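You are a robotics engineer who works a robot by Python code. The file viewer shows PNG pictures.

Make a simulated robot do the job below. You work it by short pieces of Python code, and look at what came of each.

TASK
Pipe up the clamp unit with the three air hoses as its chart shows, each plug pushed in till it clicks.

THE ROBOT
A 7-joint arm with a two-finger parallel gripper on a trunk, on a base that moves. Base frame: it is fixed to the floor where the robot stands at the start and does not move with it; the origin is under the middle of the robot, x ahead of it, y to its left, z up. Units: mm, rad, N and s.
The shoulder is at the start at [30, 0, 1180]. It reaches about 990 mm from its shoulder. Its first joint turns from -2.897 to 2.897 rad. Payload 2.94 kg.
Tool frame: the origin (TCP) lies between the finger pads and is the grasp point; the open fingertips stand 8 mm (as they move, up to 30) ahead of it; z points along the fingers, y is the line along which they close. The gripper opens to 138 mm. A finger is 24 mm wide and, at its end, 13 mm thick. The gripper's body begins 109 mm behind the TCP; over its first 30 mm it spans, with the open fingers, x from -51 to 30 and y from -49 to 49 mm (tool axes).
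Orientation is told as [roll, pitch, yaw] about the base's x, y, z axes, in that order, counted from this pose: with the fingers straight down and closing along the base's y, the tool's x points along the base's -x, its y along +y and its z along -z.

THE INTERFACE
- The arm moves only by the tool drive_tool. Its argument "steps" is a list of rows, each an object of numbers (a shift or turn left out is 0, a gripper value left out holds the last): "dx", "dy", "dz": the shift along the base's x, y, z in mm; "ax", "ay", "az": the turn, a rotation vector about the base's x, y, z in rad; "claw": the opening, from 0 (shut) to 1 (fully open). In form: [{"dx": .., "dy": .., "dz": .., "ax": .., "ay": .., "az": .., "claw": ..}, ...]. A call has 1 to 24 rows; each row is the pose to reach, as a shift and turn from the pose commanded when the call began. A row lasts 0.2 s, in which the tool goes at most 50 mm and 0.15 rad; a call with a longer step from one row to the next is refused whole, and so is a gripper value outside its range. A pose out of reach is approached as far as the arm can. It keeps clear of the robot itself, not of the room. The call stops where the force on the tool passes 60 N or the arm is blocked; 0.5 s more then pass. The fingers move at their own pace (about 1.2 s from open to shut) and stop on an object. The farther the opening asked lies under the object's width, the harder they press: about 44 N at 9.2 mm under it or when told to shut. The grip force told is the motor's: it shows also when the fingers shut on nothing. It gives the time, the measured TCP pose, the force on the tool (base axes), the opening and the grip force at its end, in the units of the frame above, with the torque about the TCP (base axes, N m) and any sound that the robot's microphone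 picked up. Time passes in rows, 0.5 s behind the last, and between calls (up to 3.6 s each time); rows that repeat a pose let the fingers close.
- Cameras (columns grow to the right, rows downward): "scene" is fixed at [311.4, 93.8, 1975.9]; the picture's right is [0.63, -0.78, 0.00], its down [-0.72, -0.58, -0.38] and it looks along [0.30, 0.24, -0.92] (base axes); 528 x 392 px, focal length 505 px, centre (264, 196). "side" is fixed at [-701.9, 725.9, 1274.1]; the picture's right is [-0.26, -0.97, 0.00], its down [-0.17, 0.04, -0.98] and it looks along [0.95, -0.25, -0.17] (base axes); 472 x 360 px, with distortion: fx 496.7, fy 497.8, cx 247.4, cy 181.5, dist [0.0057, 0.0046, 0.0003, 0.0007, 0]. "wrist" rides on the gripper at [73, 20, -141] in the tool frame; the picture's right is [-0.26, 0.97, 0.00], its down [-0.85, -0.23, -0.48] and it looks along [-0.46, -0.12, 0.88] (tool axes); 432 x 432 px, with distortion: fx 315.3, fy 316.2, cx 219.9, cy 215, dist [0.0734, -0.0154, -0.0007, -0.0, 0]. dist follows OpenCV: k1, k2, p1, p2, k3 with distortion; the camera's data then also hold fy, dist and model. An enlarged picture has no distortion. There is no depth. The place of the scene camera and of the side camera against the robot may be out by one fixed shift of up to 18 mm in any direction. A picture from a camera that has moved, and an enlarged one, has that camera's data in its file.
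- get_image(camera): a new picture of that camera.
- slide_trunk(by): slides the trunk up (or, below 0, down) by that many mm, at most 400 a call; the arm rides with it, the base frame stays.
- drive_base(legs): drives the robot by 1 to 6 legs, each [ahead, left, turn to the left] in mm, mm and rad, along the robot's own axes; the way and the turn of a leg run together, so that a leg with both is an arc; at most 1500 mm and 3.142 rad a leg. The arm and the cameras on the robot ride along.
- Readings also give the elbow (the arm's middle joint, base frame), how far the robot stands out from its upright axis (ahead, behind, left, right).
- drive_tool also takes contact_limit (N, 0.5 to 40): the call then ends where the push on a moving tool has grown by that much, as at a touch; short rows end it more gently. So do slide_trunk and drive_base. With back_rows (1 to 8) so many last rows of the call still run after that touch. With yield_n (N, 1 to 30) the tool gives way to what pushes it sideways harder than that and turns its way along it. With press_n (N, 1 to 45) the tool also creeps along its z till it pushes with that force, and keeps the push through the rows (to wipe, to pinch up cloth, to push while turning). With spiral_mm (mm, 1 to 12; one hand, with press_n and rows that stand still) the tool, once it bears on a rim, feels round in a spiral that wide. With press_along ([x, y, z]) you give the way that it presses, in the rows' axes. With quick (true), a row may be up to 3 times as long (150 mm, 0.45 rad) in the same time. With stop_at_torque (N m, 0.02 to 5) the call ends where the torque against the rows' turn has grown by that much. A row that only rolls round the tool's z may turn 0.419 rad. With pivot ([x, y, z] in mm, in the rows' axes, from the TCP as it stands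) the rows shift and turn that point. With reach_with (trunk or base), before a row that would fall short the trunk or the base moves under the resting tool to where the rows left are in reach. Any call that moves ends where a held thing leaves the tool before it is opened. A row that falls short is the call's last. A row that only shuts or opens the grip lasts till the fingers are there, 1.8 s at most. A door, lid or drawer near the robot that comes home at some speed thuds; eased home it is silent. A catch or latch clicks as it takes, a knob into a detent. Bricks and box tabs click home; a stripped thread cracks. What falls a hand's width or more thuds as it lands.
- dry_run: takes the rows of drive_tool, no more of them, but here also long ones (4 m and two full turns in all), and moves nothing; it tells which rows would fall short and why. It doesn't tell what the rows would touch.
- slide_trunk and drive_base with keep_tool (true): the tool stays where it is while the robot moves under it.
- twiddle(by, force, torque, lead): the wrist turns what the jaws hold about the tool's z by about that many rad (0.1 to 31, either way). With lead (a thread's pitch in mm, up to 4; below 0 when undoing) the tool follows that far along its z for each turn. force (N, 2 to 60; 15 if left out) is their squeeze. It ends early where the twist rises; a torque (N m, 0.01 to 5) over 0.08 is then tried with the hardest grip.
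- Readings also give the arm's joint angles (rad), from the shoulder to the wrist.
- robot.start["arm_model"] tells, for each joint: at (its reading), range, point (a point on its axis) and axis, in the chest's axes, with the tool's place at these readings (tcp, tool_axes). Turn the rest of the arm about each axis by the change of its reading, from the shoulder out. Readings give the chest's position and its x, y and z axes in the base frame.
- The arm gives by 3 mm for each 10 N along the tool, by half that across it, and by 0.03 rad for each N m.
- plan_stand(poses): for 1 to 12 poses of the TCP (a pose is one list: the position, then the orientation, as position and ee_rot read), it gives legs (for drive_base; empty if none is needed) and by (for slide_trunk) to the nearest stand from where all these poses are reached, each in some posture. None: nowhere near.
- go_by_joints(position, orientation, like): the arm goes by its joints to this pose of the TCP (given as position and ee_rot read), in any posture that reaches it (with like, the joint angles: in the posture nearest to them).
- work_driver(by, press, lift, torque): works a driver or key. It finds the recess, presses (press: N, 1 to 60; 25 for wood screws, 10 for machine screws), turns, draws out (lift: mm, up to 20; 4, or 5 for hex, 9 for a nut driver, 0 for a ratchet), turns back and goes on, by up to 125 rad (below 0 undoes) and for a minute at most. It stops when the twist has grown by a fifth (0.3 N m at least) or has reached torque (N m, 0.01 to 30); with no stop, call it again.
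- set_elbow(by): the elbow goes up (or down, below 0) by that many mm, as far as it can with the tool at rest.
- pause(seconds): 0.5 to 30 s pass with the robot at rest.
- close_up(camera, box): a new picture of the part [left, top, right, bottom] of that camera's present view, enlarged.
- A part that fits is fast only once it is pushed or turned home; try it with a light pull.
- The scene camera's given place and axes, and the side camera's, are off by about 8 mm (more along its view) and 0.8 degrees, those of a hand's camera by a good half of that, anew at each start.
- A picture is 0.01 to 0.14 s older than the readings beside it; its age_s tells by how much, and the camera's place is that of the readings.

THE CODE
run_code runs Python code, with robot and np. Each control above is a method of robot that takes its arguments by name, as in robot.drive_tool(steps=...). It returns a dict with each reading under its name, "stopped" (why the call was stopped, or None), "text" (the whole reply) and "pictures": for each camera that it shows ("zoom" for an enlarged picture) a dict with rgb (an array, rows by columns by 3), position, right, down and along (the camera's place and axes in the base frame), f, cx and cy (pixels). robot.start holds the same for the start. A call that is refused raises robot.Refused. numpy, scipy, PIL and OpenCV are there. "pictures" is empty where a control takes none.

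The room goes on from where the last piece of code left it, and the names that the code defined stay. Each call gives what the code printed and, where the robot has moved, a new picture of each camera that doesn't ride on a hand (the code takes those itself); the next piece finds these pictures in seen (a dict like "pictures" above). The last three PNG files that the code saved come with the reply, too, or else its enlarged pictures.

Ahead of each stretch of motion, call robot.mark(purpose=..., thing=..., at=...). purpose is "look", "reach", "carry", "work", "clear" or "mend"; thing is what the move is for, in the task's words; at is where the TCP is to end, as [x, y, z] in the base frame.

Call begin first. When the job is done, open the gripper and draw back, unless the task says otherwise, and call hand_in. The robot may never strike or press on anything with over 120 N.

Request:
begin()

```text
The code runs in /workdir/runs/start0.
time_s: 0.0
position: [424.2, -84.2, 1186.7]
ee_rot: [0.0, 0.0, 0.001]
wrist_force: [0.3, 0.0, 0.1]
wrist_torque: [0.0, 0.02, 0.01]
width: 138.0
finger_force: 0.1
joint angles: [-0.494, 0.096, -0.752, 1.819, 0.07, 1.253, -0.278]
elbow: [94.4, 9.6, 1536.9]
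trunk travel left (down, up): [-400.0, 54.0]
robot x, y, heading: [-4.0, -2.3, 0.002]
stands out: [475.0, 283.0, 283.0, 283.0]
chest position: [0.7, 0.3, 1180.4]
chest axes: [[1.0, 0.0, 0.0], [0.0, 1.0, 0.0], [0.0, 0.0, 1.0]]
at 0 s; pictures: scene, side
```

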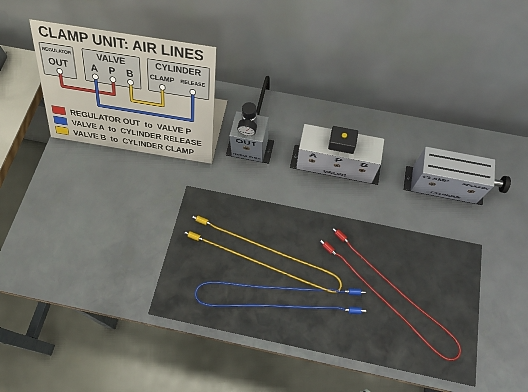

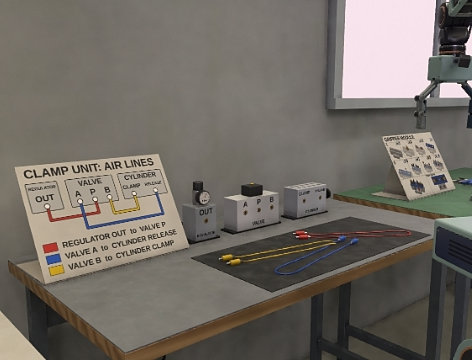

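```python
import json
print({k:(v if k!='pictures' else None) for k,v in robot.start.items()})
for c,p in robot.start['pictures'].items():
    print(c,{k:v for k,v in p.items() if k!='rgb'})
from PIL import Image
def save(p,name): Image.fromarray(np.asarray(p['rgb']).astype(np.uint8)).save(name)
r=robot.close_up(camera='scene',box=[20,10,240,175]); z1=r['pictures']['zoom']; save(z1,'a.png'); print(r['text']); print({k:v for k,v in z1.items() if k!='rgb'}, z1['rgb'].shape)
r=robot.close_up(camera='scene',box=[210,70,400,210]); z2=r['pictures']['zoom']; save(z2,'b.png')
r=robot.close_up(camera='side',box=[170,160,350,260]); z3=r['pictures']['zoom']; save(z3,'c.png')
```

```text
{'stopped': None, 'text': 'time_s: 0.0\nposition: [424.2, -84.2, 1186.7]\nee_rot: [0.0, 0.0, 0.001]\nwrist_force: [0.3, 0.0, 0.1]\nwrist_torque: [0.0, 0.02, 0.01]\nwidth: 138.0\nfinger_force: 0.1\njoint angles: [-0.494, 0.096, -0.752, 1.819, 0.07, 1.253, -0.278]\nelbow: [94.4, 9.6, 1536.9]\ntrunk travel left (down, up): [-400.0, 54.0]\nrobot x, y, heading: [-4.0, -2.3, 0.002]\nstands out: [475.0, 283.0, 283.0, 283.0]\nchest position: [0.7, 0.3, 1180.4]\nchest axes: [[1.0, 0.0, 0.0], [0.0, 1.0, 0.0], [0.0, 0.0, 1.0]]', 'time_s': 0.0, 'position': [424.2, -84.2, 1186.7], 'ee_rot': [0.0, 0.0, 0.001], 'wrist_force': [0.3, 0.0, 0.1], 'wrist_torque': [0.0, 0.02, 0.01], 'width': 138.0, 'finger_force': 0.1, 'joint angles': [-0.494, 0.096, -0.752, 1.819, 0.07, 1.253, -0.278], 'elbow': [94.4, 9.6, 1536.9], 'trunk travel left (down, up)': [-400.0, 54.0], 'robot x, y, heading': [-4.0, -2.3, 0.002], 'stands out': [475.0, 283.0, 283.0, 283.0], 'chest position': [0.7, 0.3, 1180.4], 'chest axes': [[1.0, 0.0, 0.0], [0.0, 1.0, 0.0], [0.0, 0.0, 1.0]], 'pictures': None, 'arm_model': {'at': [-0.49375, 0.09634, -0.75206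, 1.81811, 0.06912, 1.25332, -0.27751], 'range': [[-2.86234, 2.86234], [-1.46608, 2.05949], [-2.56563, 2.56563], [0.03491, 2.56563], [-2.86234, 2.86234], [-2.00713, 2.00713], [-3.00197, 3.00197]], 'point': [[30.0, 0.0, -140.0], [30.0, 0.0, 0.0], [39.2, 4.9, 107.5], [93.5, 7.6, 355.9], [206.7, -22.2, 353.4], [424.2, -84.1, 279.2], [424.2, -84.1, 209.2]], 'axis': [[0.0, 0.0, -1.0], [-0.474, 0.8805, 0.0], [0.0847, 0.0456, 0.9954], [0.2525, 0.9654, -0.0657], [0.9138, -0.2602, -0.3117], [0.2739, 0.9618, 0.0], [0.0004, -0.0001, -1.0]], 'slides': [False, False, False, False, False, False, False], 'tcp': [424.3, -84.1, 7.2], 'tool_axes': [[-1.0, 0.0, -0.0004], [0.0, 1.0, -0.0001], [0.0004, -0.0001, -1.0]]}}
scene {'position': array([ 311.4,   93.8, 1975.9]), 'right': array([ 0.6265, -0.7794,  0.    ]), 'down': array([-0.7207, -0.5794, -0.3805]), 'along': array([ 0.2966,  0.2384, -0.9248]), 'f': 505.1, 'cx': 264.0, 'cy': 196.0, 'age_s': 0.115}
wrist {'position': array([ 351.1,  -65.1, 1329.5]), 'right': array([ 2.627e-01,  9.649e-01, -3.000e-04]), 'down': array([ 0.8486, -0.2309,  0.476 ]), 'along': array([ 0.4592, -0.1253, -0.8794]), 'f': 315.3, 'cx': 219.9, 'cy': 215.0, 'fy': 316.2, 'dist': array([ 0.0734, -0.0154, -0.0007, -0.    ,  0.    ]), 'model': 'radial', 'age_s': 0.031}
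side {'position': array([-701.9,  725.9, 1274.1]), 'right': array([-0.2571, -0.9664,  0.    ]), 'down': array([-0.1685,  0.0448, -0.9847]), 'along': array([ 0.9516, -0.2531, -0.1744]), 'f': 496.7, 'cx': 247.4, 'cy': 181.5, 'fy': 497.8, 'dist': array([0.0057, 0.0046, 0.0003, 0.0007, 0.    ]), 'model': 'radial', 'age_s': 0.074}
2.38 times; it has an f, cx and cy of its own
{'position': array([ 311.4,   93.8, 1975.9]), 'right': array([ 0.6265, -0.7794,  0.    ]), 'down': array([-0.7207, -0.5794, -0.3805]), 'along': array([ 0.2966,  0.2384, -0.9248]), 'f': 1200.0, 'cx': 582.4, 'cy': 441.9, 'age_s': 0.115} (392, 528, 3)
at 0 s; pictures: a.png, b.png, c.png
```

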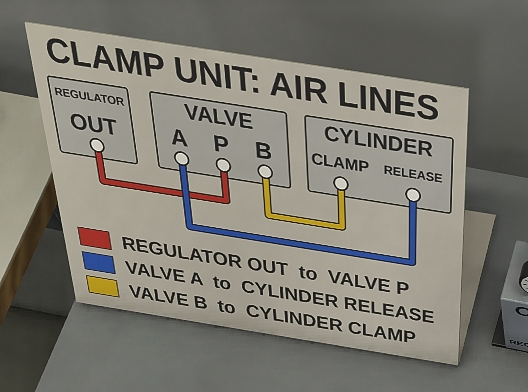

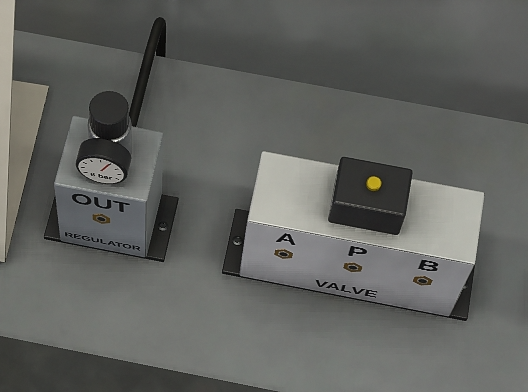

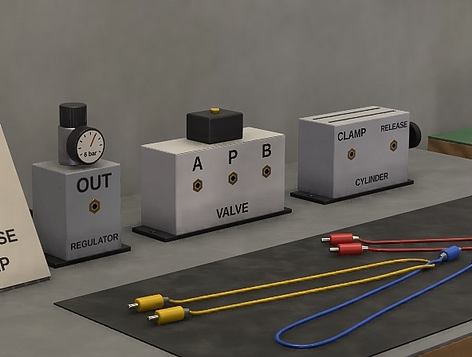

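```python
Z={}
def cu(name,cam,box):
    r=robot.close_up(camera=cam,box=box); Z[name]=r['pictures']['zoom']; save(Z[name],name+'.png'); print(name,r['text'],Z[name]['rgb'].shape); return Z[name]
cu('s_cyl','scene',[400,130,520,220])
cu('s_plugs','scene',[290,215,410,325])
cu('s_yel','scene',[170,195,250,255])
```

```text
s_cyl 4.36 times; it has an f, cx and cy of its own (392, 528, 3)
s_plugs 3.56 times; it has an f, cx and cy of its own (392, 528, 3)
s_yel 6.53 times; it has an f, cx and cy of its own (392, 528, 3)
at 0 s; pictures: s_cyl.png, s_plugs.png, s_yel.png
```

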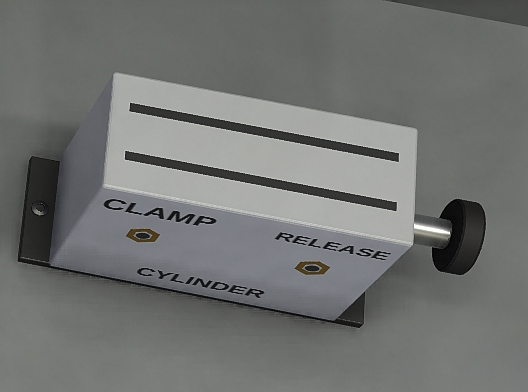

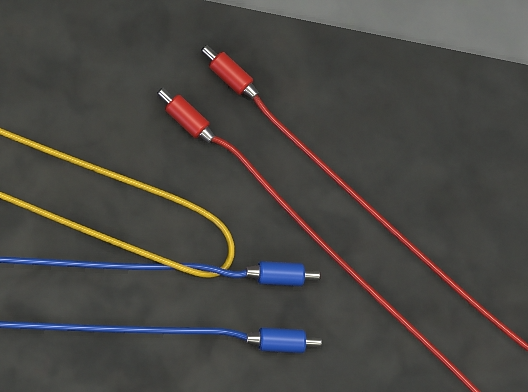

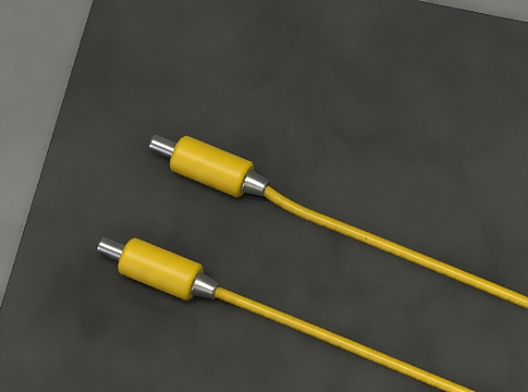

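```python
cu('d_plugs','side',[285,210,365,270])
cu('d_yel','side',[190,205,270,275])
r=robot.get_image(camera='wrist'); print(r['text']); w0=r['pictures']['wrist']; save(w0,'w0.png')
```

```text
d_plugs 5.91 times; it has an f, cx and cy of its own (357, 472, 3)
d_yel 5.11 times; it has an f, cx and cy of its own (357, 472, 3)
taken
at 0 s; pictures: d_plugs.png, d_yel.png, w0.png
```

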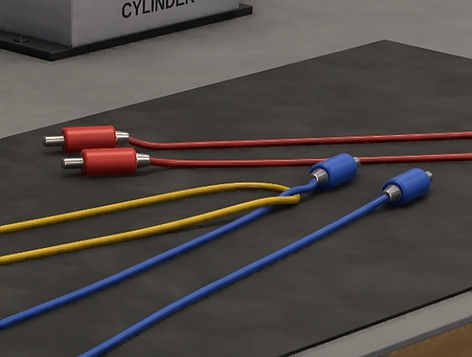

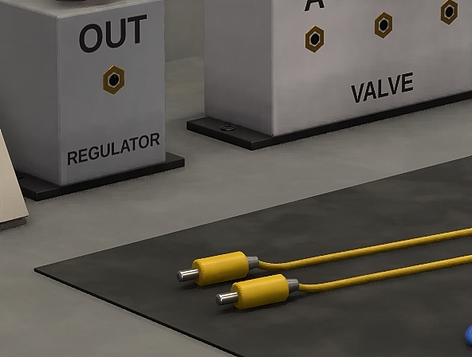

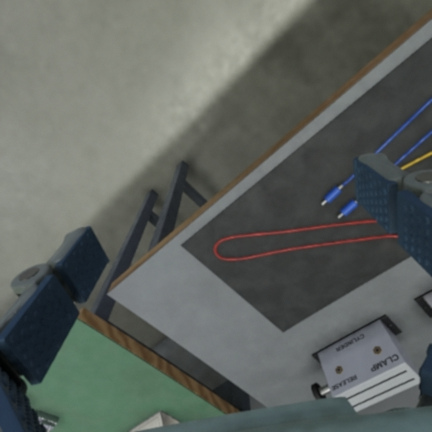

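```python
import cv2
np.set_printoptions(precision=2,suppress=True,linewidth=150)
def ray(p,u,v):
    if 'dist' in p and p.get('dist') is not None:
        K=np.array([[p['f'],0,p['cx']],[0,p.get('fy',p['f']),p['cy']],[0,0,1.]])
        x,y=cv2.undistortPoints(np.array([[[u,v]]],float),K,np.array(p['dist'],float))[0,0]
    else:
        x=(u-p['cx'])/p['f']; y=(v-p['cy'])/p.get('fy',p['f'])
    d=np.array(p['along'])+x*np.array(p['right'])+y*np.array(p['down'])
    return np.array(p['position'],float), d/np.linalg.norm(d)
def tri(*obs):
    A=np.zeros((3,3));b=np.zeros(3);R=[ray(*o) for o in obs]
    for o,d in R:
        M=np.eye(3)-np.outer(d,d);A+=M;b+=M@o
    X=np.linalg.solve(A,b)
    return X,[round(float(np.linalg.norm(np.cross(X-o,d))),1) for o,d in R]
def onz(p,u,v,z):
    o,d=ray(p,u,v); return o+d*(z-o[2])/d[2]
def proj(p,X):
    X=np.array(X,float)-p['position']; x=X@p['right']/(X@p['along']); y=X@p['down']/(X@p['along'])
    if p.get('dist') is not None:
        k1,k2,p1,p2,k3=p['dist']; r2=x*x+y*y; s=1+k1*r2+k2*r2*r2+k3*r2**3
        x,y=x*s+2*p1*x*y+p2*(r2+2*x*x), y*s+p1*(r2+2*y*y)+2*p2*x*y
    return np.array([p['cx']+p['f']*x,p['cy']+p.get('fy',p['f'])*y])
F={
'OUT':[(z2,101,218),(z3,95,206)],
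'A':[(z2,284,254),(z3,198,185)],
'P':[(z2,353,267),(z3,233,178)],
'B':[(z2,423,281),(z3,267,171)],
'CLAMP':[(Z['s_cyl'],143,235),(z3,351,154),(w0,377,350)],
'REL':[(Z['s_cyl'],312,268),(z3,394,145),(w0,339,370)],
'r1tip':[(Z['s_plugs'],205,49),(Z['d_plugs'],44,141)],
'r1':[(Z['s_plugs'],231,72),(Z['d_plugs'],89,138)],
'r2tip':[(Z['s_plugs'],161,93),(Z['d_plugs'],62,163)],
'r2':[(Z['s_plugs'],187,116),(Z['d_plugs'],109,161)],
'b1':[(Z['s_plugs'],282,273),(Z['d_plugs'],335,170),(w0,349,209)],
'b2':[(Z['s_plugs'],284,340),(Z['d_plugs'],407,186),(w0,332,196)],
'y1tip':[(Z['s_yel'],151,143),(Z['d_yel'],180,276)],
'y1':[(Z['s_yel'],211,166),(Z['d_yel'],221,268)],
'y2tip':[(Z['s_yel'],99,245),(Z['d_yel'],218,300)],
'y2':[(Z['s_yel'],160,269),(Z['d_yel'],260,292)],
}
for k,o in F.items():
    print(k,*tri(*o[:2]), tri(*o) if len(o)>2 else '', tri(o[0],o[2]) if len(o)>2 else '')
S=robot.start['pictures']['scene']; D=robot.start['pictures']['side']
print('matcorner',tri((S,187,186),(Z['d_yel'],34,270)))
print('matcorner',tri((S,482,245),(Z['d_plugs'],385,40),(w0,283,331)))
```

```text
OUT [724.58 477.48 902.07] [3.9, 3.9]  
A [796.88 335.97 900.23] [2.6, 2.6]  
P [824.21 283.34 899.41] [2.4, 2.4]  
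B [850.97 229.89 899.08] [2.0, 2.0]  
CLAMP [926.57  84.44 896.93] [0.8, 0.8] (array([927.34,  85.52, 902.03]), [2.9, 5.6, 8.0]) (array([914.36,  84.16, 920.32]), [1.3, 1.3])
REL [966.41   4.27 897.04] [0.7, 0.7] (array([965.06,   7.5 , 903.88]), [2.9, 7.1, 9.4]) (array([949.23,   8.35, 925.13]), [1.2, 1.2])
r1tip [711.79 204.87 843.6 ] [0.7, 0.7]  
r1 [708.88 181.43 844.5 ] [1.4, 1.4]  
r2tip [669.16 210.01 843.94] [0.2, 0.2]  
r2 [666.52 186.45 844.26] [1.3, 1.3]  
b1 [621.33  80.07 844.05] [0.4, 0.4] (array([631.6 ,  78.43, 846.94]), [10.7, 6.6, 15.4]) (array([615.39,  74.23, 890.66]), [9.3, 9.3])
b2 [588.26  55.71 843.26] [0.3, 0.3] (array([599.55,  53.9 , 845.74]), [11.8, 6.4, 16.4]) (array([581.84,  50.14, 897.84]), [9.9, 9.9])
y1tip [524.14 479.77 847.95] [3.1, 3.1]  
y1 [531.07 456.81 847.97] [3.2, 3.2]  
y2tip [483.55 468.62 847.76] [2.9, 2.9]  
y2 [490.5  445.53 847.52] [3.0, 3.0]  
matcorner (array([577.03, 547.24, 839.8 ]), [3.1, 3.1])
matcorner (array([902.46, -84.24, 840.48]), [5.6, 7.5, 12.1])
at 0 s; pictures: none, as the robot has not moved
```

```python
P0=np.array([824.2,283.3,0]); 
row=np.array([966.41-724.58,4.27-477.48,0]); U=row/np.linalg.norm(row); N=np.array([-U[1],U[0],0]); print(U,N,np.degrees(np.arctan2(N[1],N[0])))
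def un(X): X=np.array(X,float); return np.array([(X-P0)@U,(X-P0)@N,X[2]])
for px in [(2,292),(200,339),(420,388),(187,186),(482,245),(150,315),(475,384),(196,296),(341,283),(458,355)]:
    X=onz(S,*px,838); print(px,X,un(X))
for px in [(109,292),(250,190),(425,17),(182,244),(283,331)]:
    X=onz(w0,*px,838); print('w',px,X,un(X))
print('robot',un([0,0,0]))
cu('s_cross','scene',[310,265,375,315])
cu('d_cross','side',[320,230,360,256])
cu('d_rob','side',[330,100,472,360])
```

```text
[ 0.46 -0.89  0.  ] [0.89 0.46 0.  ] 27.068922803952724
(2, 292) [122.71 701.55 838.  ] [-691.66 -434.32  838.  ]
(200, 339) [325.92 284.59 838.  ] [-227.89 -443.11  838.  ]
(420, 388) [ 541.38 -143.01  838.  ] [ 250.91 -445.84  838.  ]
(187, 186) [578.56 551.17 838.  ] [-350.31  -96.83  838.  ]
(482, 245) [899.55 -88.64 838.  ] [ 365.49 -102.16  838.  ]
(150, 315) [295.03 405.41 838.  ] [-349.54 -415.64  838.  ]
(475, 384) [ 620.91 -229.34  838.  ] [ 363.97 -414.31  838.  ]
(196, 296) [390.56 353.91 838.  ] [-260.21 -354.01  838.  ]
(341, 283) [619.3  116.53 838.  ] [  55.26 -258.34  838.  ]
(458, 355) [ 649.49 -171.28  838.  ] [ 325.28 -362.44  838.  ]
w (109, 292) [ 718.84 -396.83  838.  ] [ 557.68 -403.32  838.  ]
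w (250, 190) [574.74 -73.18 838.  ] [ 203.91 -384.36  838.  ]
w (425, 17) [399.77 193.41 838.  ] [-113.1  -418.84  838.  ]
w (182, 244) [ 648.31 -219.33  838.  ] [ 367.53 -385.35  838.  ]
w (283, 331) [920.66 -77.74 838.  ] [365.38 -78.4  838.  ]
robot [-122.79 -862.84    0.  ]
s_cross 7.84 times; it has an f, cx and cy of its own (392, 528, 3)
d_cross 11.81 times; it has an f, cx and cy of its own (357, 472, 3)
d_rob 1.38 times; it has an f, cx and cy of its own (357, 472, 3)
at 0 s; pictures: s_cross.png, d_cross.png, d_rob.png
```

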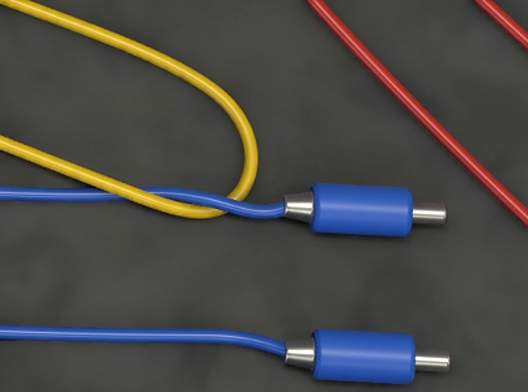

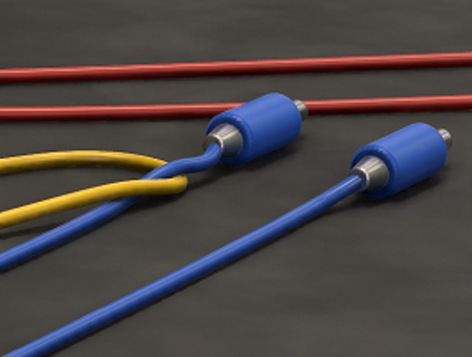

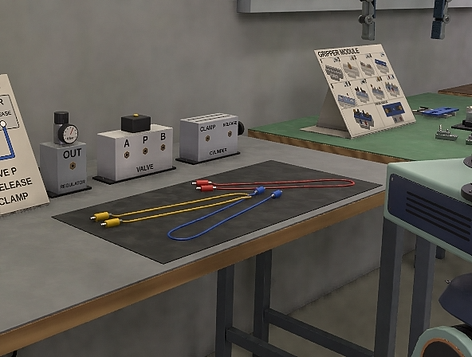

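```python
from scipy.spatial.transform import Rotation as Rot
R0=np.diag([-1.,1,-1])
def Rof(e): return Rot.from_euler('xyz',e).as_matrix()@R0
TH=np.radians(20); YAWN=np.arctan2(N[1],N[0])
def tcp_for(C,yaw,ahead=22):
    R=Rof([0,-TH,yaw]); return list(np.array(C)-ahead*R[:,2])+[0,-TH,yaw]
est={k:tri(*o[:2])[0] for k,o in F.items()}
poses=[tcp_for(est[k]-12*N,YAWN) for k in ['OUT','A','P','B','CLAMP','REL']]
poses+=[tcp_for(est[k],np.radians(y)) for k,y in [('r1',83),('r2',83),('b1',-53),('b2',-53),('y1',107),('y2',107)]]
r=robot.plan_stand(poses=[[float(x) for x in p] for p in poses]); print(r['text'])
AM=robot.start['arm_model']
def fk(q):
    T=np.eye(4); pts=[]
    for i in range(7):
        a=np.array(AM['axis'][i]);a=a/np.linalg.norm(a);p=np.array(AM['point'][i])
        pts.append(T[:3,:3]@p+T[:3,3])
        R=Rot.from_rotvec(a*(q[i]-AM['at'][i])).as_matrix(); M=np.eye(4);M[:3,:3]=R;M[:3,3]=p-R@p; T=T@M
    return T[:3,:3]@np.array(AM['tcp'])+T[:3,3], T[:3,:3]@np.array(AM['tool_axes']).T, pts
for stand in [(45,-745),(45,-770)]:
    B=P0+stand[0]*U+stand[1]*N; sh=B+30*N+[0,0,1180]
    print(stand,B,[round(float(np.linalg.norm(np.array(p[:3])-272*Rof(p[3:])[:,2]-sh))) for p in poses])
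print(np.linalg.norm(np.array(AM['point'][3])-AM['point'][1]),np.linalg.norm(np.array(AM['point'][5])-AM['point'][3]))
```

```text
legs: [[225.0, 0.0, 0.0]]
by: 0.0
(45, -745) [181.29 -95.79   0.  ] [657, 611, 604, 602, 629, 659, 519, 481, 432, 392, 569, 535]
(45, -770) [ 159.02 -107.17    0.  ] [680, 636, 629, 627, 653, 682, 543, 505, 457, 416, 591, 558]
361.6003595130956 351.6450909653084
at 0 s; pictures: scene, side
```

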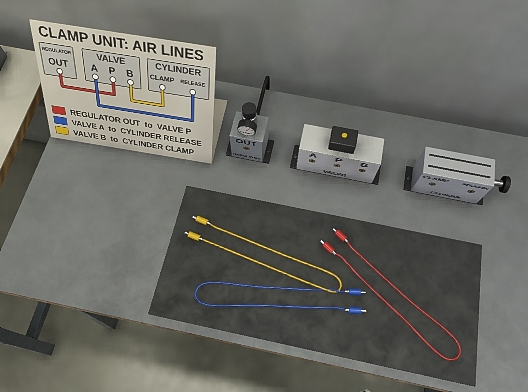

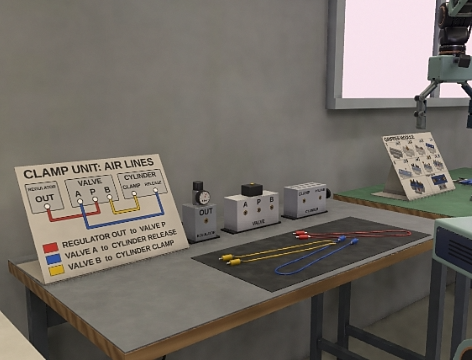

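```python
LOG=[]   # wrist zooms with TCP pose
cur=dict(robot.start)
def mv(r):
    global cur; cur=r
    print('t',r['time_s'],'pos',r['position'],'rot',r['ee_rot'],'F',r['wrist_force'],'T',r['wrist_torque'],'w',r['width'],'g',r['finger_force'],'stopped',r['stopped'])
    for l in r['text'].split('\n'):
        if not l.startswith(('time_s','position','ee_rot','wrist_','width','finger_force','trunk travel','robot x','stands out','chest','elbow')): print('  ',l)
    return r
def wpic(name=None):
    p=robot.get_image(camera='wrist')['pictures']['wrist']; p['tcp']=np.array(cur['position']);p['rot']=np.array(cur['ee_rot'])
    if name: Z[name]=p; save(p,name+'.png')
    return p
def zoom(name,cam,uv,half,write=False):
    W,H={'wrist':(432,432),'scene':(528,392),'side':(472,360)}[cam]
    hx=half; hy=half*H/W
    u=min(max(uv[0],hx),W-hx); v=min(max(uv[1],hy),H-hy)
    p=robot.close_up(camera=cam,box=[float(u-hx),float(v-hy),float(u+hx),float(v+hy)])['pictures']['zoom']
    p['tcp']=np.array(cur['position']);p['rot']=np.array(cur['ee_rot']);p['cam']=cam
    Z[name]=p
    if write: save(p,name+'.png')
    return p
def sheet(names,fn,cols=3):
    ims=[np.asarray(Z[n]['rgb']).astype(np.uint8).copy() for n in names]
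    H=max(i.shape[0] for i in ims);W=max(i.shape[1] for i in ims); cols=min(cols,len(ims))
    out=np.zeros((H*((len(ims)+cols-1)//cols),W*cols,3),np.uint8)
    for k,(n,i) in enumerate(zip(names,ims)):
        cv2.putText(i,n,(4,14),0,0.5,(255,255,255),1)
        out[k//cols*H:k//cols*H+i.shape[0],k%cols*W:k%cols*W+i.shape[1]]=i
    Image.fromarray(out).save(fn)
zoom('v0_cyl','wrist',(358,360),40)
zoom('v0_blue','wrist',(340,203),36)
zoom('v0_mat1','wrist',(283,331),36)
zoom('v0_mat2','wrist',(182,244),36)
sheet(['v0_cyl','v0_blue','v0_mat1','v0_mat2'],'a.png',2)
print({k:v for k,v in Z['v0_cyl'].items() if k!='rgb'})
```

```text
{'position': array([ 351.1,  -65.1, 1329.5]), 'right': array([ 0.26,  0.96, -0.  ]), 'down': array([ 0.85, -0.23,  0.48]), 'along': array([ 0.46, -0.13, -0.88]), 'f': 1749.1, 'cx': -529.9, 'cy': -565.5, 'age_s': 0.031, 'tcp': array([ 424.2,  -84.2, 1186.7]), 'rot': array([0., 0., 0.]), 'cam': 'wrist'}
at 0 s; pictures: a.png
```

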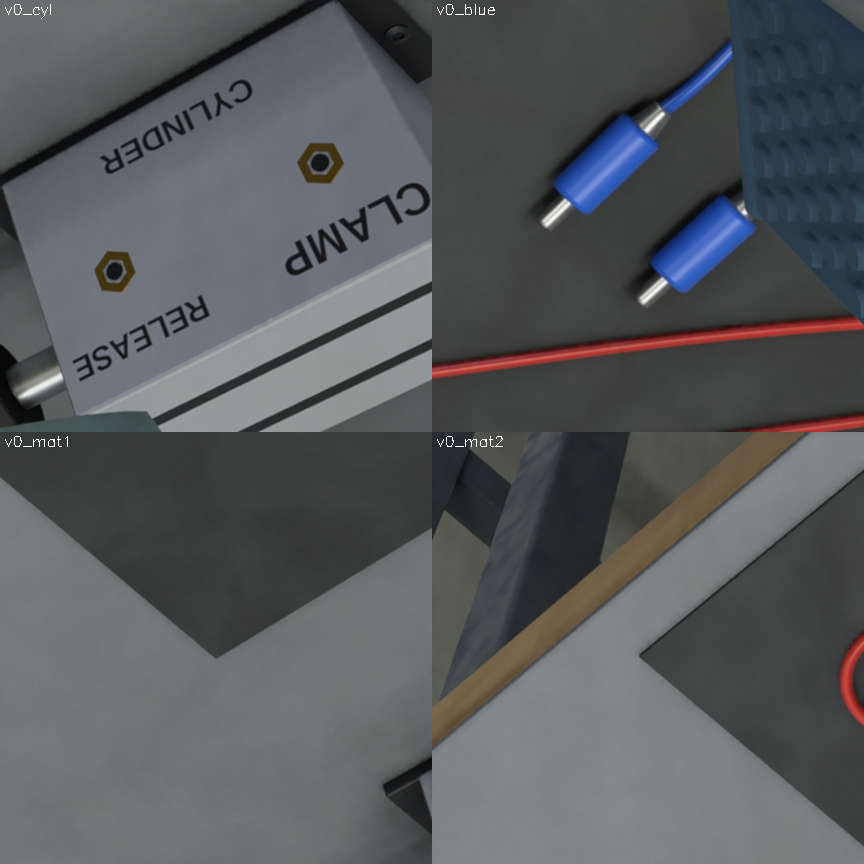

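```python
B=P0+45*U-745*N; th=YAWN
c,s=np.cos(-th/2),np.sin(-th/2); k=np.sin(th/2)/(th/2)
leg=[float((c*B[0]-s*B[1])/k),float((s*B[0]+c*B[1])/k),float(th)]; print(leg)
end=B+Rot.from_euler('z',th).apply(cur['position'])
robot.mark(purpose='reach',thing='red air hose',at=[float(x) for x in end])
r=mv(robot.drive_base(legs=[leg])); print(r['text'])
wpic('w1')
```

```text
[155.27268824084993, -136.8268403620156, 0.47244182789715056]
t 1.9 pos [598.6, 17.1, 1187.0] rot [0.002, 0.0, 0.462] F [0.7, 0.1, 1.0] T [-0.04, -0.01, 0.02] w 138.0 g 0.1 stopped None
   joint angles: [-0.494, 0.096, -0.752, 1.817, 0.07, 1.253, -0.278]
time_s: 1.9
position: [598.6, 17.1, 1187.0]
ee_rot: [0.002, 0.0, 0.462]
wrist_force: [0.7, 0.1, 1.0]
wrist_torque: [-0.04, -0.01, 0.02]
width: 138.0
finger_force: 0.1
joint angles: [-0.494, 0.096, -0.752, 1.817, 0.07, 1.253, -0.278]
elbow: [261.4, -49.4, 1536.7]
trunk travel left (down, up): [-400.0, 54.0]
robot x, y, heading: [184.8, -91.7, 0.463]
stands out: [475.0, 283.0, 283.0, 283.0]
chest position: [180.3, -96.5, 1179.2]
chest axes: [[0.8956, 0.4449, 0.0004], [-0.4449, 0.8956, -0.0004], [-0.0005, 0.0002, 1.0]]
at 2 s; pictures: scene, side, w1.png
```

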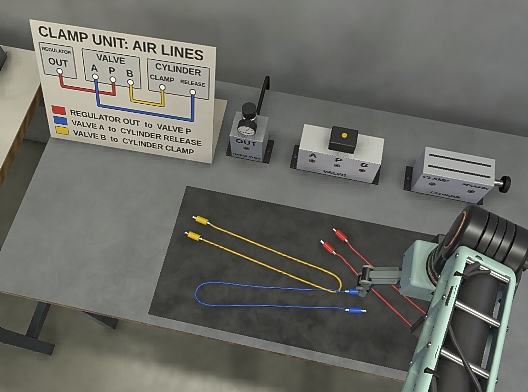

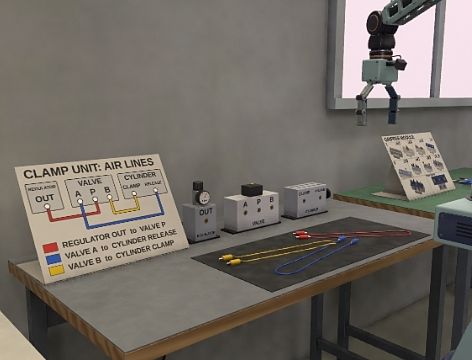

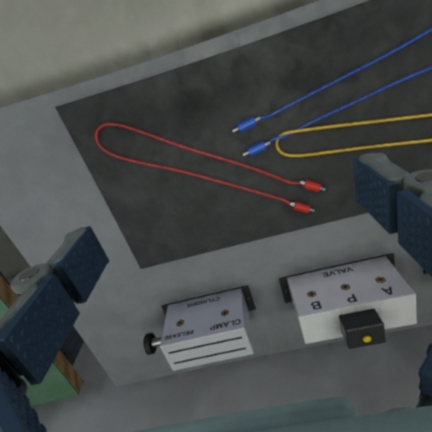

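```python
zoom('v1_cyl','wrist',(202,318),36)
zoom('v1_val','wrist',(346,287),44)
zoom('v1_blue','wrist',(252,137),36)
zoom('v1_red','wrist',(307,197),36)
zoom('v1_mat1','wrist',(142,268),36)
zoom('v1_mat2','wrist',(56,106),36)
sheet(['v1_cyl','v1_val','v1_blue','v1_red','v1_mat1','v1_mat2'],'a.png',3)
```

```text
at 2 s; pictures: a.png
```

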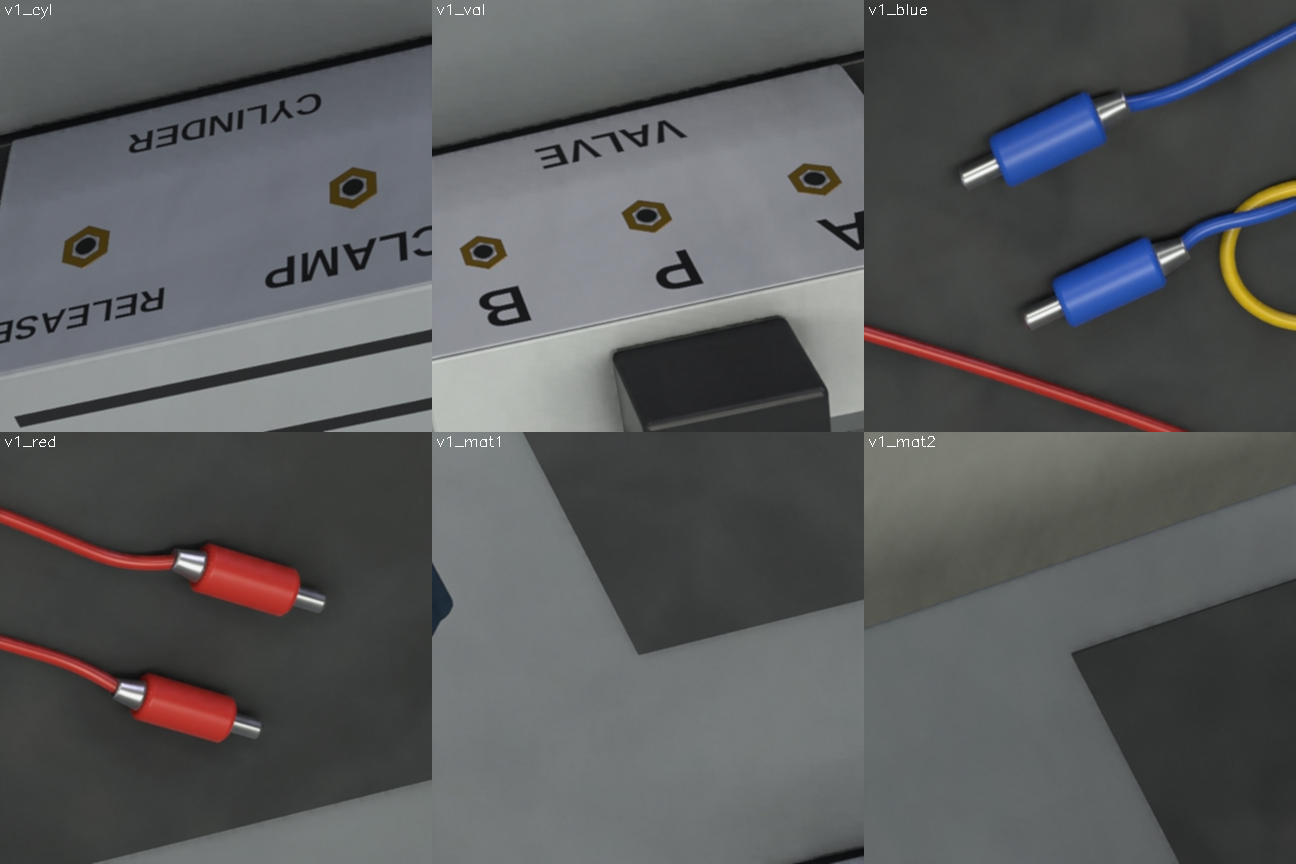

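```python
from scipy import ndimage as ndi
from scipy.optimize import least_squares
def hsv(p): return cv2.cvtColor(cv2.GaussianBlur(np.asarray(p['rgb']).astype(np.uint8),(3,3),0),cv2.COLOR_RGB2HSV).astype(float)
def cmask(p,col):
    h=hsv(p);H,Sa,V=h[...,0],h[...,1],h[...,2]
    if col=='brass': return (H>10)&(H<32)&(Sa>75)&(V>35)
    if col=='r': return ((H<8)|(H>170))&(Sa>90)&(V>65)
    if col=='b': return (H>103)&(H<125)&(Sa>100)&(V>75)
    if col=='y': return (H>17)&(H<33)&(Sa>100)&(V>85)
def port_px(p,uv,rad=45):
    m=cmask(p,'brass'); yy,xx=np.indices(m.shape); m&=(xx-uv[0])**2+(yy-uv[1])**2<rad**2
    l,n=ndi.label(ndi.binary_closing(m,iterations=1)); sz=ndi.sum(m,l,range(1,n+1)); keep=[i+1 for i in range(n) if sz[i]>0.15*sz.max()]
    pts=np.argwhere(np.isin(l,keep))[:,::-1].astype(np.int32); hull=cv2.convexHull(pts); M=cv2.moments(hull)
    return np.array([M['m10']/M['m00'],M['m01']/M['m00']])
def body_px(p,uv,col,k):
    m=ndi.binary_fill_holes(cmask(p,col)) if False else ndi.binary_closing(cmask(p,col),iterations=2)
    m=cv2.morphologyEx(m.astype(np.uint8),cv2.MORPH_OPEN,cv2.getStructuringElement(cv2.MORPH_ELLIPSE,(k,k)))
    l,n=ndi.label(m); cs=np.array(ndi.center_of_mass(m,l,range(1,n+1)))[:,::-1]; i=np.argmin(np.linalg.norm(cs-uv,axis=1))
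    pts=np.argwhere(l==i+1)[:,::-1].astype(np.int32); M=cv2.moments(cv2.convexHull(pts))
    return np.array([M['m10']/M['m00'],M['m01']/M['m00']])
for n_,p in [('z2',z2),('z3',z3)]: Z[n_]=p
for n_ in ['z2','s_cyl','s_plugs','s_yel','s_cross']: Z[n_]['cam']='scene'
for n_ in ['z3','d_plugs','d_yel']: Z[n_]['cam']='side'
OBS=[]
def ob(view,pic,lm,uv,kind=None,k=13,sig=1.0,rad=40):
    p=Z[pic]; uv=np.array(uv,float); u0=uv
    if kind=='port': uv=port_px(p,uv,rad)
    elif kind in('r','b','y'): uv=body_px(p,uv,kind,k)
    if np.linalg.norm(uv-u0)>5: print('moved',pic,lm,u0,uv)
    OBS.append(dict(view=view,pic=pic,lm=lm,uv=uv,sig=sig*(1 if kind in(None,'port') else 1.5)))
for k_ in ['OUT','A','P','B','CLAMP','REL']:
    zoom('d_'+k_,'side',proj(D,est[k_]),40); ob('side','d_'+k_,k_,proj(Z['d_'+k_],est[k_]),'port',rad=26)
    zoom('s_'+k_,'scene',proj(S,est[k_]),44); ob('scene','s_'+k_,k_,proj(Z['s_'+k_],est[k_]),'port',rad=35)
ob('scene','s_plugs','r1',(231,72),'r');ob('scene','s_plugs','r2',(187,116),'r');ob('scene','s_plugs','b1',(282,273),'b');ob('scene','s_plugs','b2',(284,340),'b')
ob('scene','s_yel','y1',(211,166),'y',19);ob('scene','s_yel','y2',(160,269),'y',19)
ob('side','d_plugs','r1',(89,138),sig=2);ob('side','d_plugs','r2',(109,162),sig=2);ob('side','d_plugs','b1',(335,170),'b',15);ob('side','d_plugs','b2',(407,186),'b',15)
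ob('side','d_yel','y1',(221,268),'y',15);ob('side','d_yel','y2',(260,292),'y',15)
ob('side','d_plugs','mat1',(385,40),sig=2)
ob('v0','v0_cyl','CLAMP',(320,162),'port');ob('v0','v0_cyl','REL',(114,271),'port')
ob('v0','v0_blue','b2',(174,164),'b',21);ob('v0','v0_blue','b1',(272,244),'b',21)
ob('v0','v0_mat1','mat1',(216,226));ob('v0','v0_mat2','mat2',(208,224))
ob('v1','v1_cyl','CLAMP',(353,187),'port');ob('v1','v1_cyl','REL',(86,246),'port')
ob('v1','v1_val','B',(51,252),'port');ob('v1','v1_val','P',(215,216),'port');ob('v1','v1_val','A',(383,179),'port')
ob('v1','v1_blue','b2',(184,139),'b',21);ob('v1','v1_blue','b1',(245,282),'b',21)
ob('v1','v1_red','r2',(246,148),'r',21);ob('v1','v1_red','r1',(185,275),'r',21)
ob('v1','v1_mat1','mat1',(207,223));ob('v1','v1_mat2','mat2',(208,222))
est['mat1']=np.array([900,-85,838.]);est['mat2']=np.array([621,-229,838.])
PORTS=['OUT','A','P','B','CLAMP','REL']
def corr(p,cam,x,dv=None):
    q=dict(p); A=np.array([p['right'],p['down'],p['along']],float).T
    u_,_,vt=np.linalg.svd(A); A=u_@vt
    pos=np.array(p['position'],float)+A@x[:3]; A=A@Rot.from_rotvec(x[3:6]).as_matrix()
    if dv is not None: pos=pos+dv[:3]; A=Rot.from_rotvec(dv[3:]).as_matrix()@A
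    q['position']=pos;q['right'],q['down'],q['along']=A.T; return q
CAL={}
def ba(verbose=True):
    lms=sorted({o['lm'] for o in OBS}); views=sorted({o['view'] for o in OBS}-{'scene','side'})
    def unpack(x):
        c={'scene':x[:6],'side':x[6:12],'wrist':x[12:18]}
        L={k:x[18+3*i:21+3*i] for i,k in enumerate(lms)}; o=18+3*len(lms)
        V={k:x[o+6*i:o+6*i+6] for i,k in enumerate(views)}; return c,L,V
    def res(x,split=False):
        c,L,V=unpack(x); out=[]
        for o in OBS:
            p=Z[o['pic']]; q=corr(p,p['cam'],c[p['cam']],V.get(o['view'])); out.append((proj(q,L[o['lm']])-o['uv'])/o['sig'])
        if split: return out
        for k in('scene','side'): out+= [c[k][:3]/14,c[k][3:]/0.012]
        out+=[c['wrist'][:3]/3.5,c['wrist'][3:]/0.007]
        for v in V.values(): out+=[v[:3]/0.5,v[3:]/0.0012]
        zs=np.array([L[k][2] for k in lms if k in('r1','r2','b1','b2','y1','y2')]); out.append((zs-zs.mean())/0.4)
        zs=np.array([L[k][2] for k in PORTS]); out.append((zs-zs.mean())/1.0)
        out.append(np.array([L['mat1'][2]-L['mat2'][2]])/0.4)
        return np.concatenate(out)
    x0=np.concatenate([CAL.get(k,np.zeros(6)) for k in('scene','side','wrist')]+[est[k] for k in lms]+[np.zeros(6)]*len(views))
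    s=least_squares(res,x0,x_scale='jac',loss='soft_l1',f_scale=2); c,L,V=unpack(s.x); CAL.update(c); est.update(L); CAL['V']=V
    sd=np.sqrt(np.diag(np.linalg.inv(s.jac.T@s.jac))); cs,Ls,_=unpack(sd)
    if verbose:
        for k in c: print(k,c[k][:3],np.degrees(c[k][3:]),'+-',cs[k][:3],np.degrees(cs[k][3:]))
        for k in L: print(k,L[k],un(L[k]),'+-',Ls[k])
        for k in V: print(k,V[k][:3],np.degrees(V[k][3:]))
    for o,e in zip(OBS,res(s.x,True)):
        if np.linalg.norm(e)>2: print('res',o['pic'],o['lm'],e)
    print('cost',s.cost,len(OBS))
ba()
```

```text
moved d_OUT OUT [236.33 178.55] [241.59 181.79]
moved s_OUT OUT [263.91 195.97] [259.33 188.76]
moved s_A A [264.11 195.98] [259.52 189.52]
moved s_P P [263.95 195.95] [260.26 190.72]
moved s_B B [264.02 196.01] [260.53 190.46]
moved d_plugs b1 [335. 170.] [340.04 166.48]
moved d_plugs b2 [407. 186.] [412.92 181.31]
scene [  4.64 -10.1   19.16] [ 0.64  0.38 -1.01] +- [ 6.6  10.    6.61] [0.47 0.35 0.29]
side [-15.08  22.94   3.07] [ 0.48 -0.42 -0.24] +- [7.21 7.18 9.69] [0.22 0.3  0.19]
wrist [-1.11  0.19 -2.04] [0.18 0.1  0.17] +- [2.96 2.89 3.45] [0.2  0.2  0.26]
A [833.88 352.22 881.95] [-56.96  39.98 881.95] +- [4.76 3.66 5.35]
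B [890.04 245.04 882.13] [ 64.03  41.21 882.13] +- [5.21 3.67 5.35]
CLAMP [967.47  97.57 882.24] [230.59  43.06 882.24] +- [6.03 4.06 5.38]
OUT [759.06 494.72 881.98] [-217.91   38.2   881.98] +- [4.35 3.98 5.36]
P [861.96 298.68 882.08] [  3.48  40.62 882.08] +- [4.97 3.64 5.35]
REL [1009.8    17.03  882.2 ] [321.56  44.1  882.2 ] +- [6.55 4.44 5.4 ]
b1 [658.42  88.16 827.  ] [  98.32 -236.42  827.  ] +- [3.65 3.08 5.59]
b2 [624.64  63.14 826.93] [ 105.23 -277.89  826.93] +- [3.46 3.08 5.59]
mat1 [946.82 -78.82 817.45] [378.26 -55.6  817.45] +- [6.17 4.69 5.67]
mat2 [ 660.54 -228.6   817.47] [ 381.36 -378.68  817.47] +- [4.25 4.91 5.66]
r1 [746.51 193.24 826.76] [  44.84 -110.16  826.76] +- [4.21 3.17 5.6 ]
r2 [703.82 197.69 826.64] [  21.45 -146.15  826.64] +- [3.89 3.03 5.6 ]
y1 [563.94 470.68 826.97] [-285.28 -146.48  826.97] +- [3.34 3.44 5.6 ]
y2 [522.9  458.31 826.9 ] [-292.95 -188.66  826.9 ] +- [3.15 3.32 5.6 ]
v0 [-0.01 -0.02 -0.14] [-0.    0.01  0.03]
v1 [-0.01 -0.    0.18] [ 0.01 -0.   -0.03]
cost 9.260568982735613 42
at 2 s; pictures: 038_zoom.png, 039_zoom.png, 040_zoom.png
```

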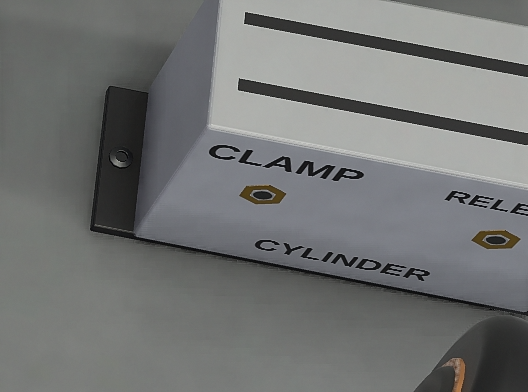

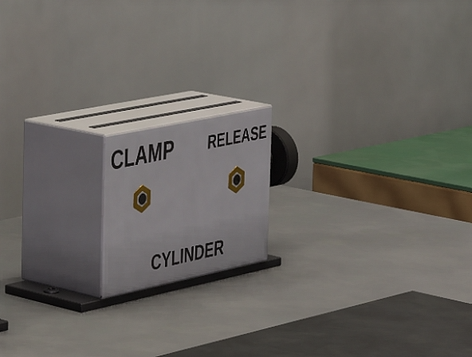

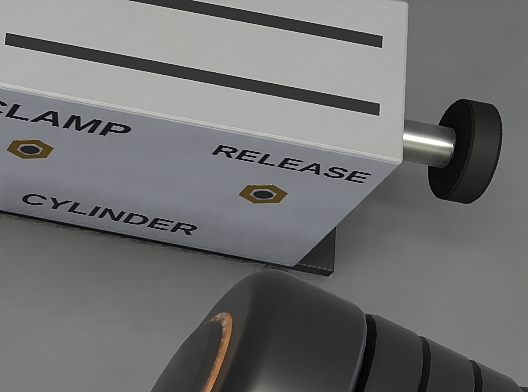

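```python
for o in OBS:
    if o['pic']=='d_plugs' and o['lm']=='b1': o['uv']=np.array([336.,170]);o['sig']=3
    if o['pic']=='d_plugs' and o['lm']=='b2': o['uv']=np.array([408.,186]);o['sig']=3
TH=np.radians(25)
def pose(): return np.array(cur['position'],float),Rof(cur['ee_rot'])
def path_rows(pts,R1,claw=None,vmax=42,wmax=0.13,rot_span=(0,1),claw_span=(0,0.8),nmin=3,p0=None,Rs=None):
    """smooth path from the present pose by Bezier control points pts (last = goal), eased in and out"""
    if p0 is None: p0,Rs=pose()
    C=np.array([p0]+[np.array(p,float) for p in pts])
    t=np.linspace(0,1,400)[:,None,None]; Q=np.repeat(C[None],400,0)
    while Q.shape[1]>1: Q=Q[:,:-1]*(1-t)+Q[:,1:]*t
    Q=Q[:,0]; s=np.r_[0,np.cumsum(np.linalg.norm(np.diff(Q,axis=0),axis=1))]; L=max(s[-1],1e-6); s=s/L
    rv=Rot.from_matrix(R1@Rs.T).as_rotvec(); c0=cur['width']/138
    def ease(x,a=0.25):
        v=1/(1-a); return np.where(x<a,v*x*x/(2*a),np.where(x>1-a,1-v*(1-x)**2/(2*a),v*(x-a/2)))
    for n in range(nmin,60):
        e=ease(np.arange(n+1)/n); X=np.stack([np.interp(e,s,Q[:,i]) for i in range(3)],1) if L>1e-3 else np.repeat(p0[None],n+1,0)
        f=np.clip((e-rot_span[0])/(rot_span[1]-rot_span[0]),0,1)
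        if np.linalg.norm(np.diff(X,axis=0),axis=1).max()<=vmax and np.diff(f).max()*np.linalg.norm(rv)<=wmax: break
    rows=[]
    for i in range(1,n+1):
        d=X[i]-p0;a=rv*f[i]; row=dict(dx=d[0],dy=d[1],dz=d[2],ax=a[0],ay=a[1],az=a[2])
        if claw is not None:
            g=np.clip((i/n-claw_span[0])/(claw_span[1]-claw_span[0]),0,1); row['claw']=float(np.clip(c0+(claw-c0)*g,0,1))
        rows.append({k:float(v) for k,v in row.items()})
    return rows
def plug_dir(k):
    return None
R1=Rof([0,-TH,np.radians(83)]); goal=est['r1']-22*R1[:,2]+[0,0,75]
rows=path_rows([goal+[-10,-10,110],goal],R1,claw=0.21); print(len(rows),goal)
print(robot.dry_run(steps=rows)['text'])
for k in ['OUT','REL']:
    Rn=Rof([0,-TH,YAWN]); g=est[k]-12*N-22*Rn[:,2]; d=g-pose()[0]; a=Rot.from_matrix(Rn@pose()[1].T).as_rotvec()
    print(k,robot.dry_run(steps=[dict(dx=d[0],dy=d[1],dz=d[2],ax=a[0],ay=a[1],az=a[2])])['text'])
robot.mark(purpose='reach',thing='red air hose, first plug',at=[float(x) for x in goal])
mv(robot.drive_tool(steps=rows)); wpic('w2')
```

```text
12 [745.38 184.02 921.7 ]
every row is in reach
OUT every row is in reach
REL every row is in reach
t 4.7 pos [745.8, 182.0, 921.7] rot [-0.003, -0.434, 1.444] F [-1.0, -0.5, -0.8] T [0.0, -0.06, 0.01] w 28.5 g 0.1 stopped None
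   joint angles: [0.065, 0.812, -0.157, 1.597, 0.822, 0.723, -1.775]
   joints allow a turn about the tool's z of: [4.887, -2.443]
at 5 s; pictures: scene, side, w2.png
```

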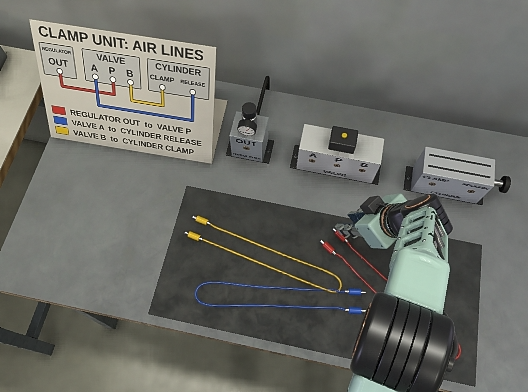

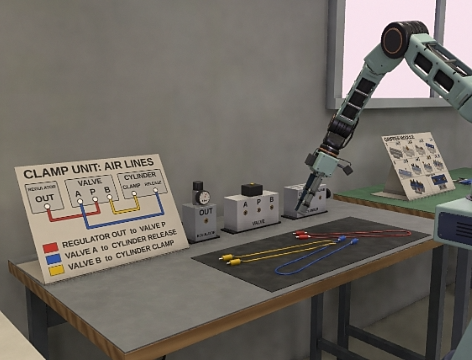

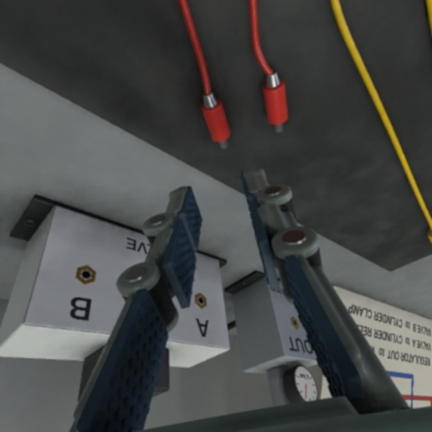

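```python
def wc(p): return corr(p,p.get('cam','wrist'),CAL[p.get('cam','wrist')])
def add_ports(view,w,keys,half=36,rad=70):
    for k in keys:
        zoom(view+'_'+k,'wrist',proj(wc(w),est[k]),half); ob(view,view+'_'+k,k,proj(wc(Z[view+'_'+k]),est[k]),'port',rad=rad,sig=1.5)
w=Z['w2']; add_ports('v2',w,['B','A','OUT'],rad=75)
zoom('v2_red','wrist',(246,112),54)
zoom('v2_fing','wrist',(222,200),60)
zoom('v2_mat','wrist',(391,270),36)
sheet(['v2_B','v2_A','v2_OUT','v2_red','v2_fing','v2_mat'],'a.png')
zoom('d_fing','side',(305,215),40,True)
zoom('s_fing','scene',(345,232),44,True)
```

```text
moved v2_B B [213.98 215.1 ] [229.9  242.92]
moved v2_A A [215.67 217.21] [239.4  245.31]
moved v2_OUT OUT [216.18 217.07] [240.21 242.65]
at 5 s; pictures: a.png, d_fing.png, s_fing.png
```

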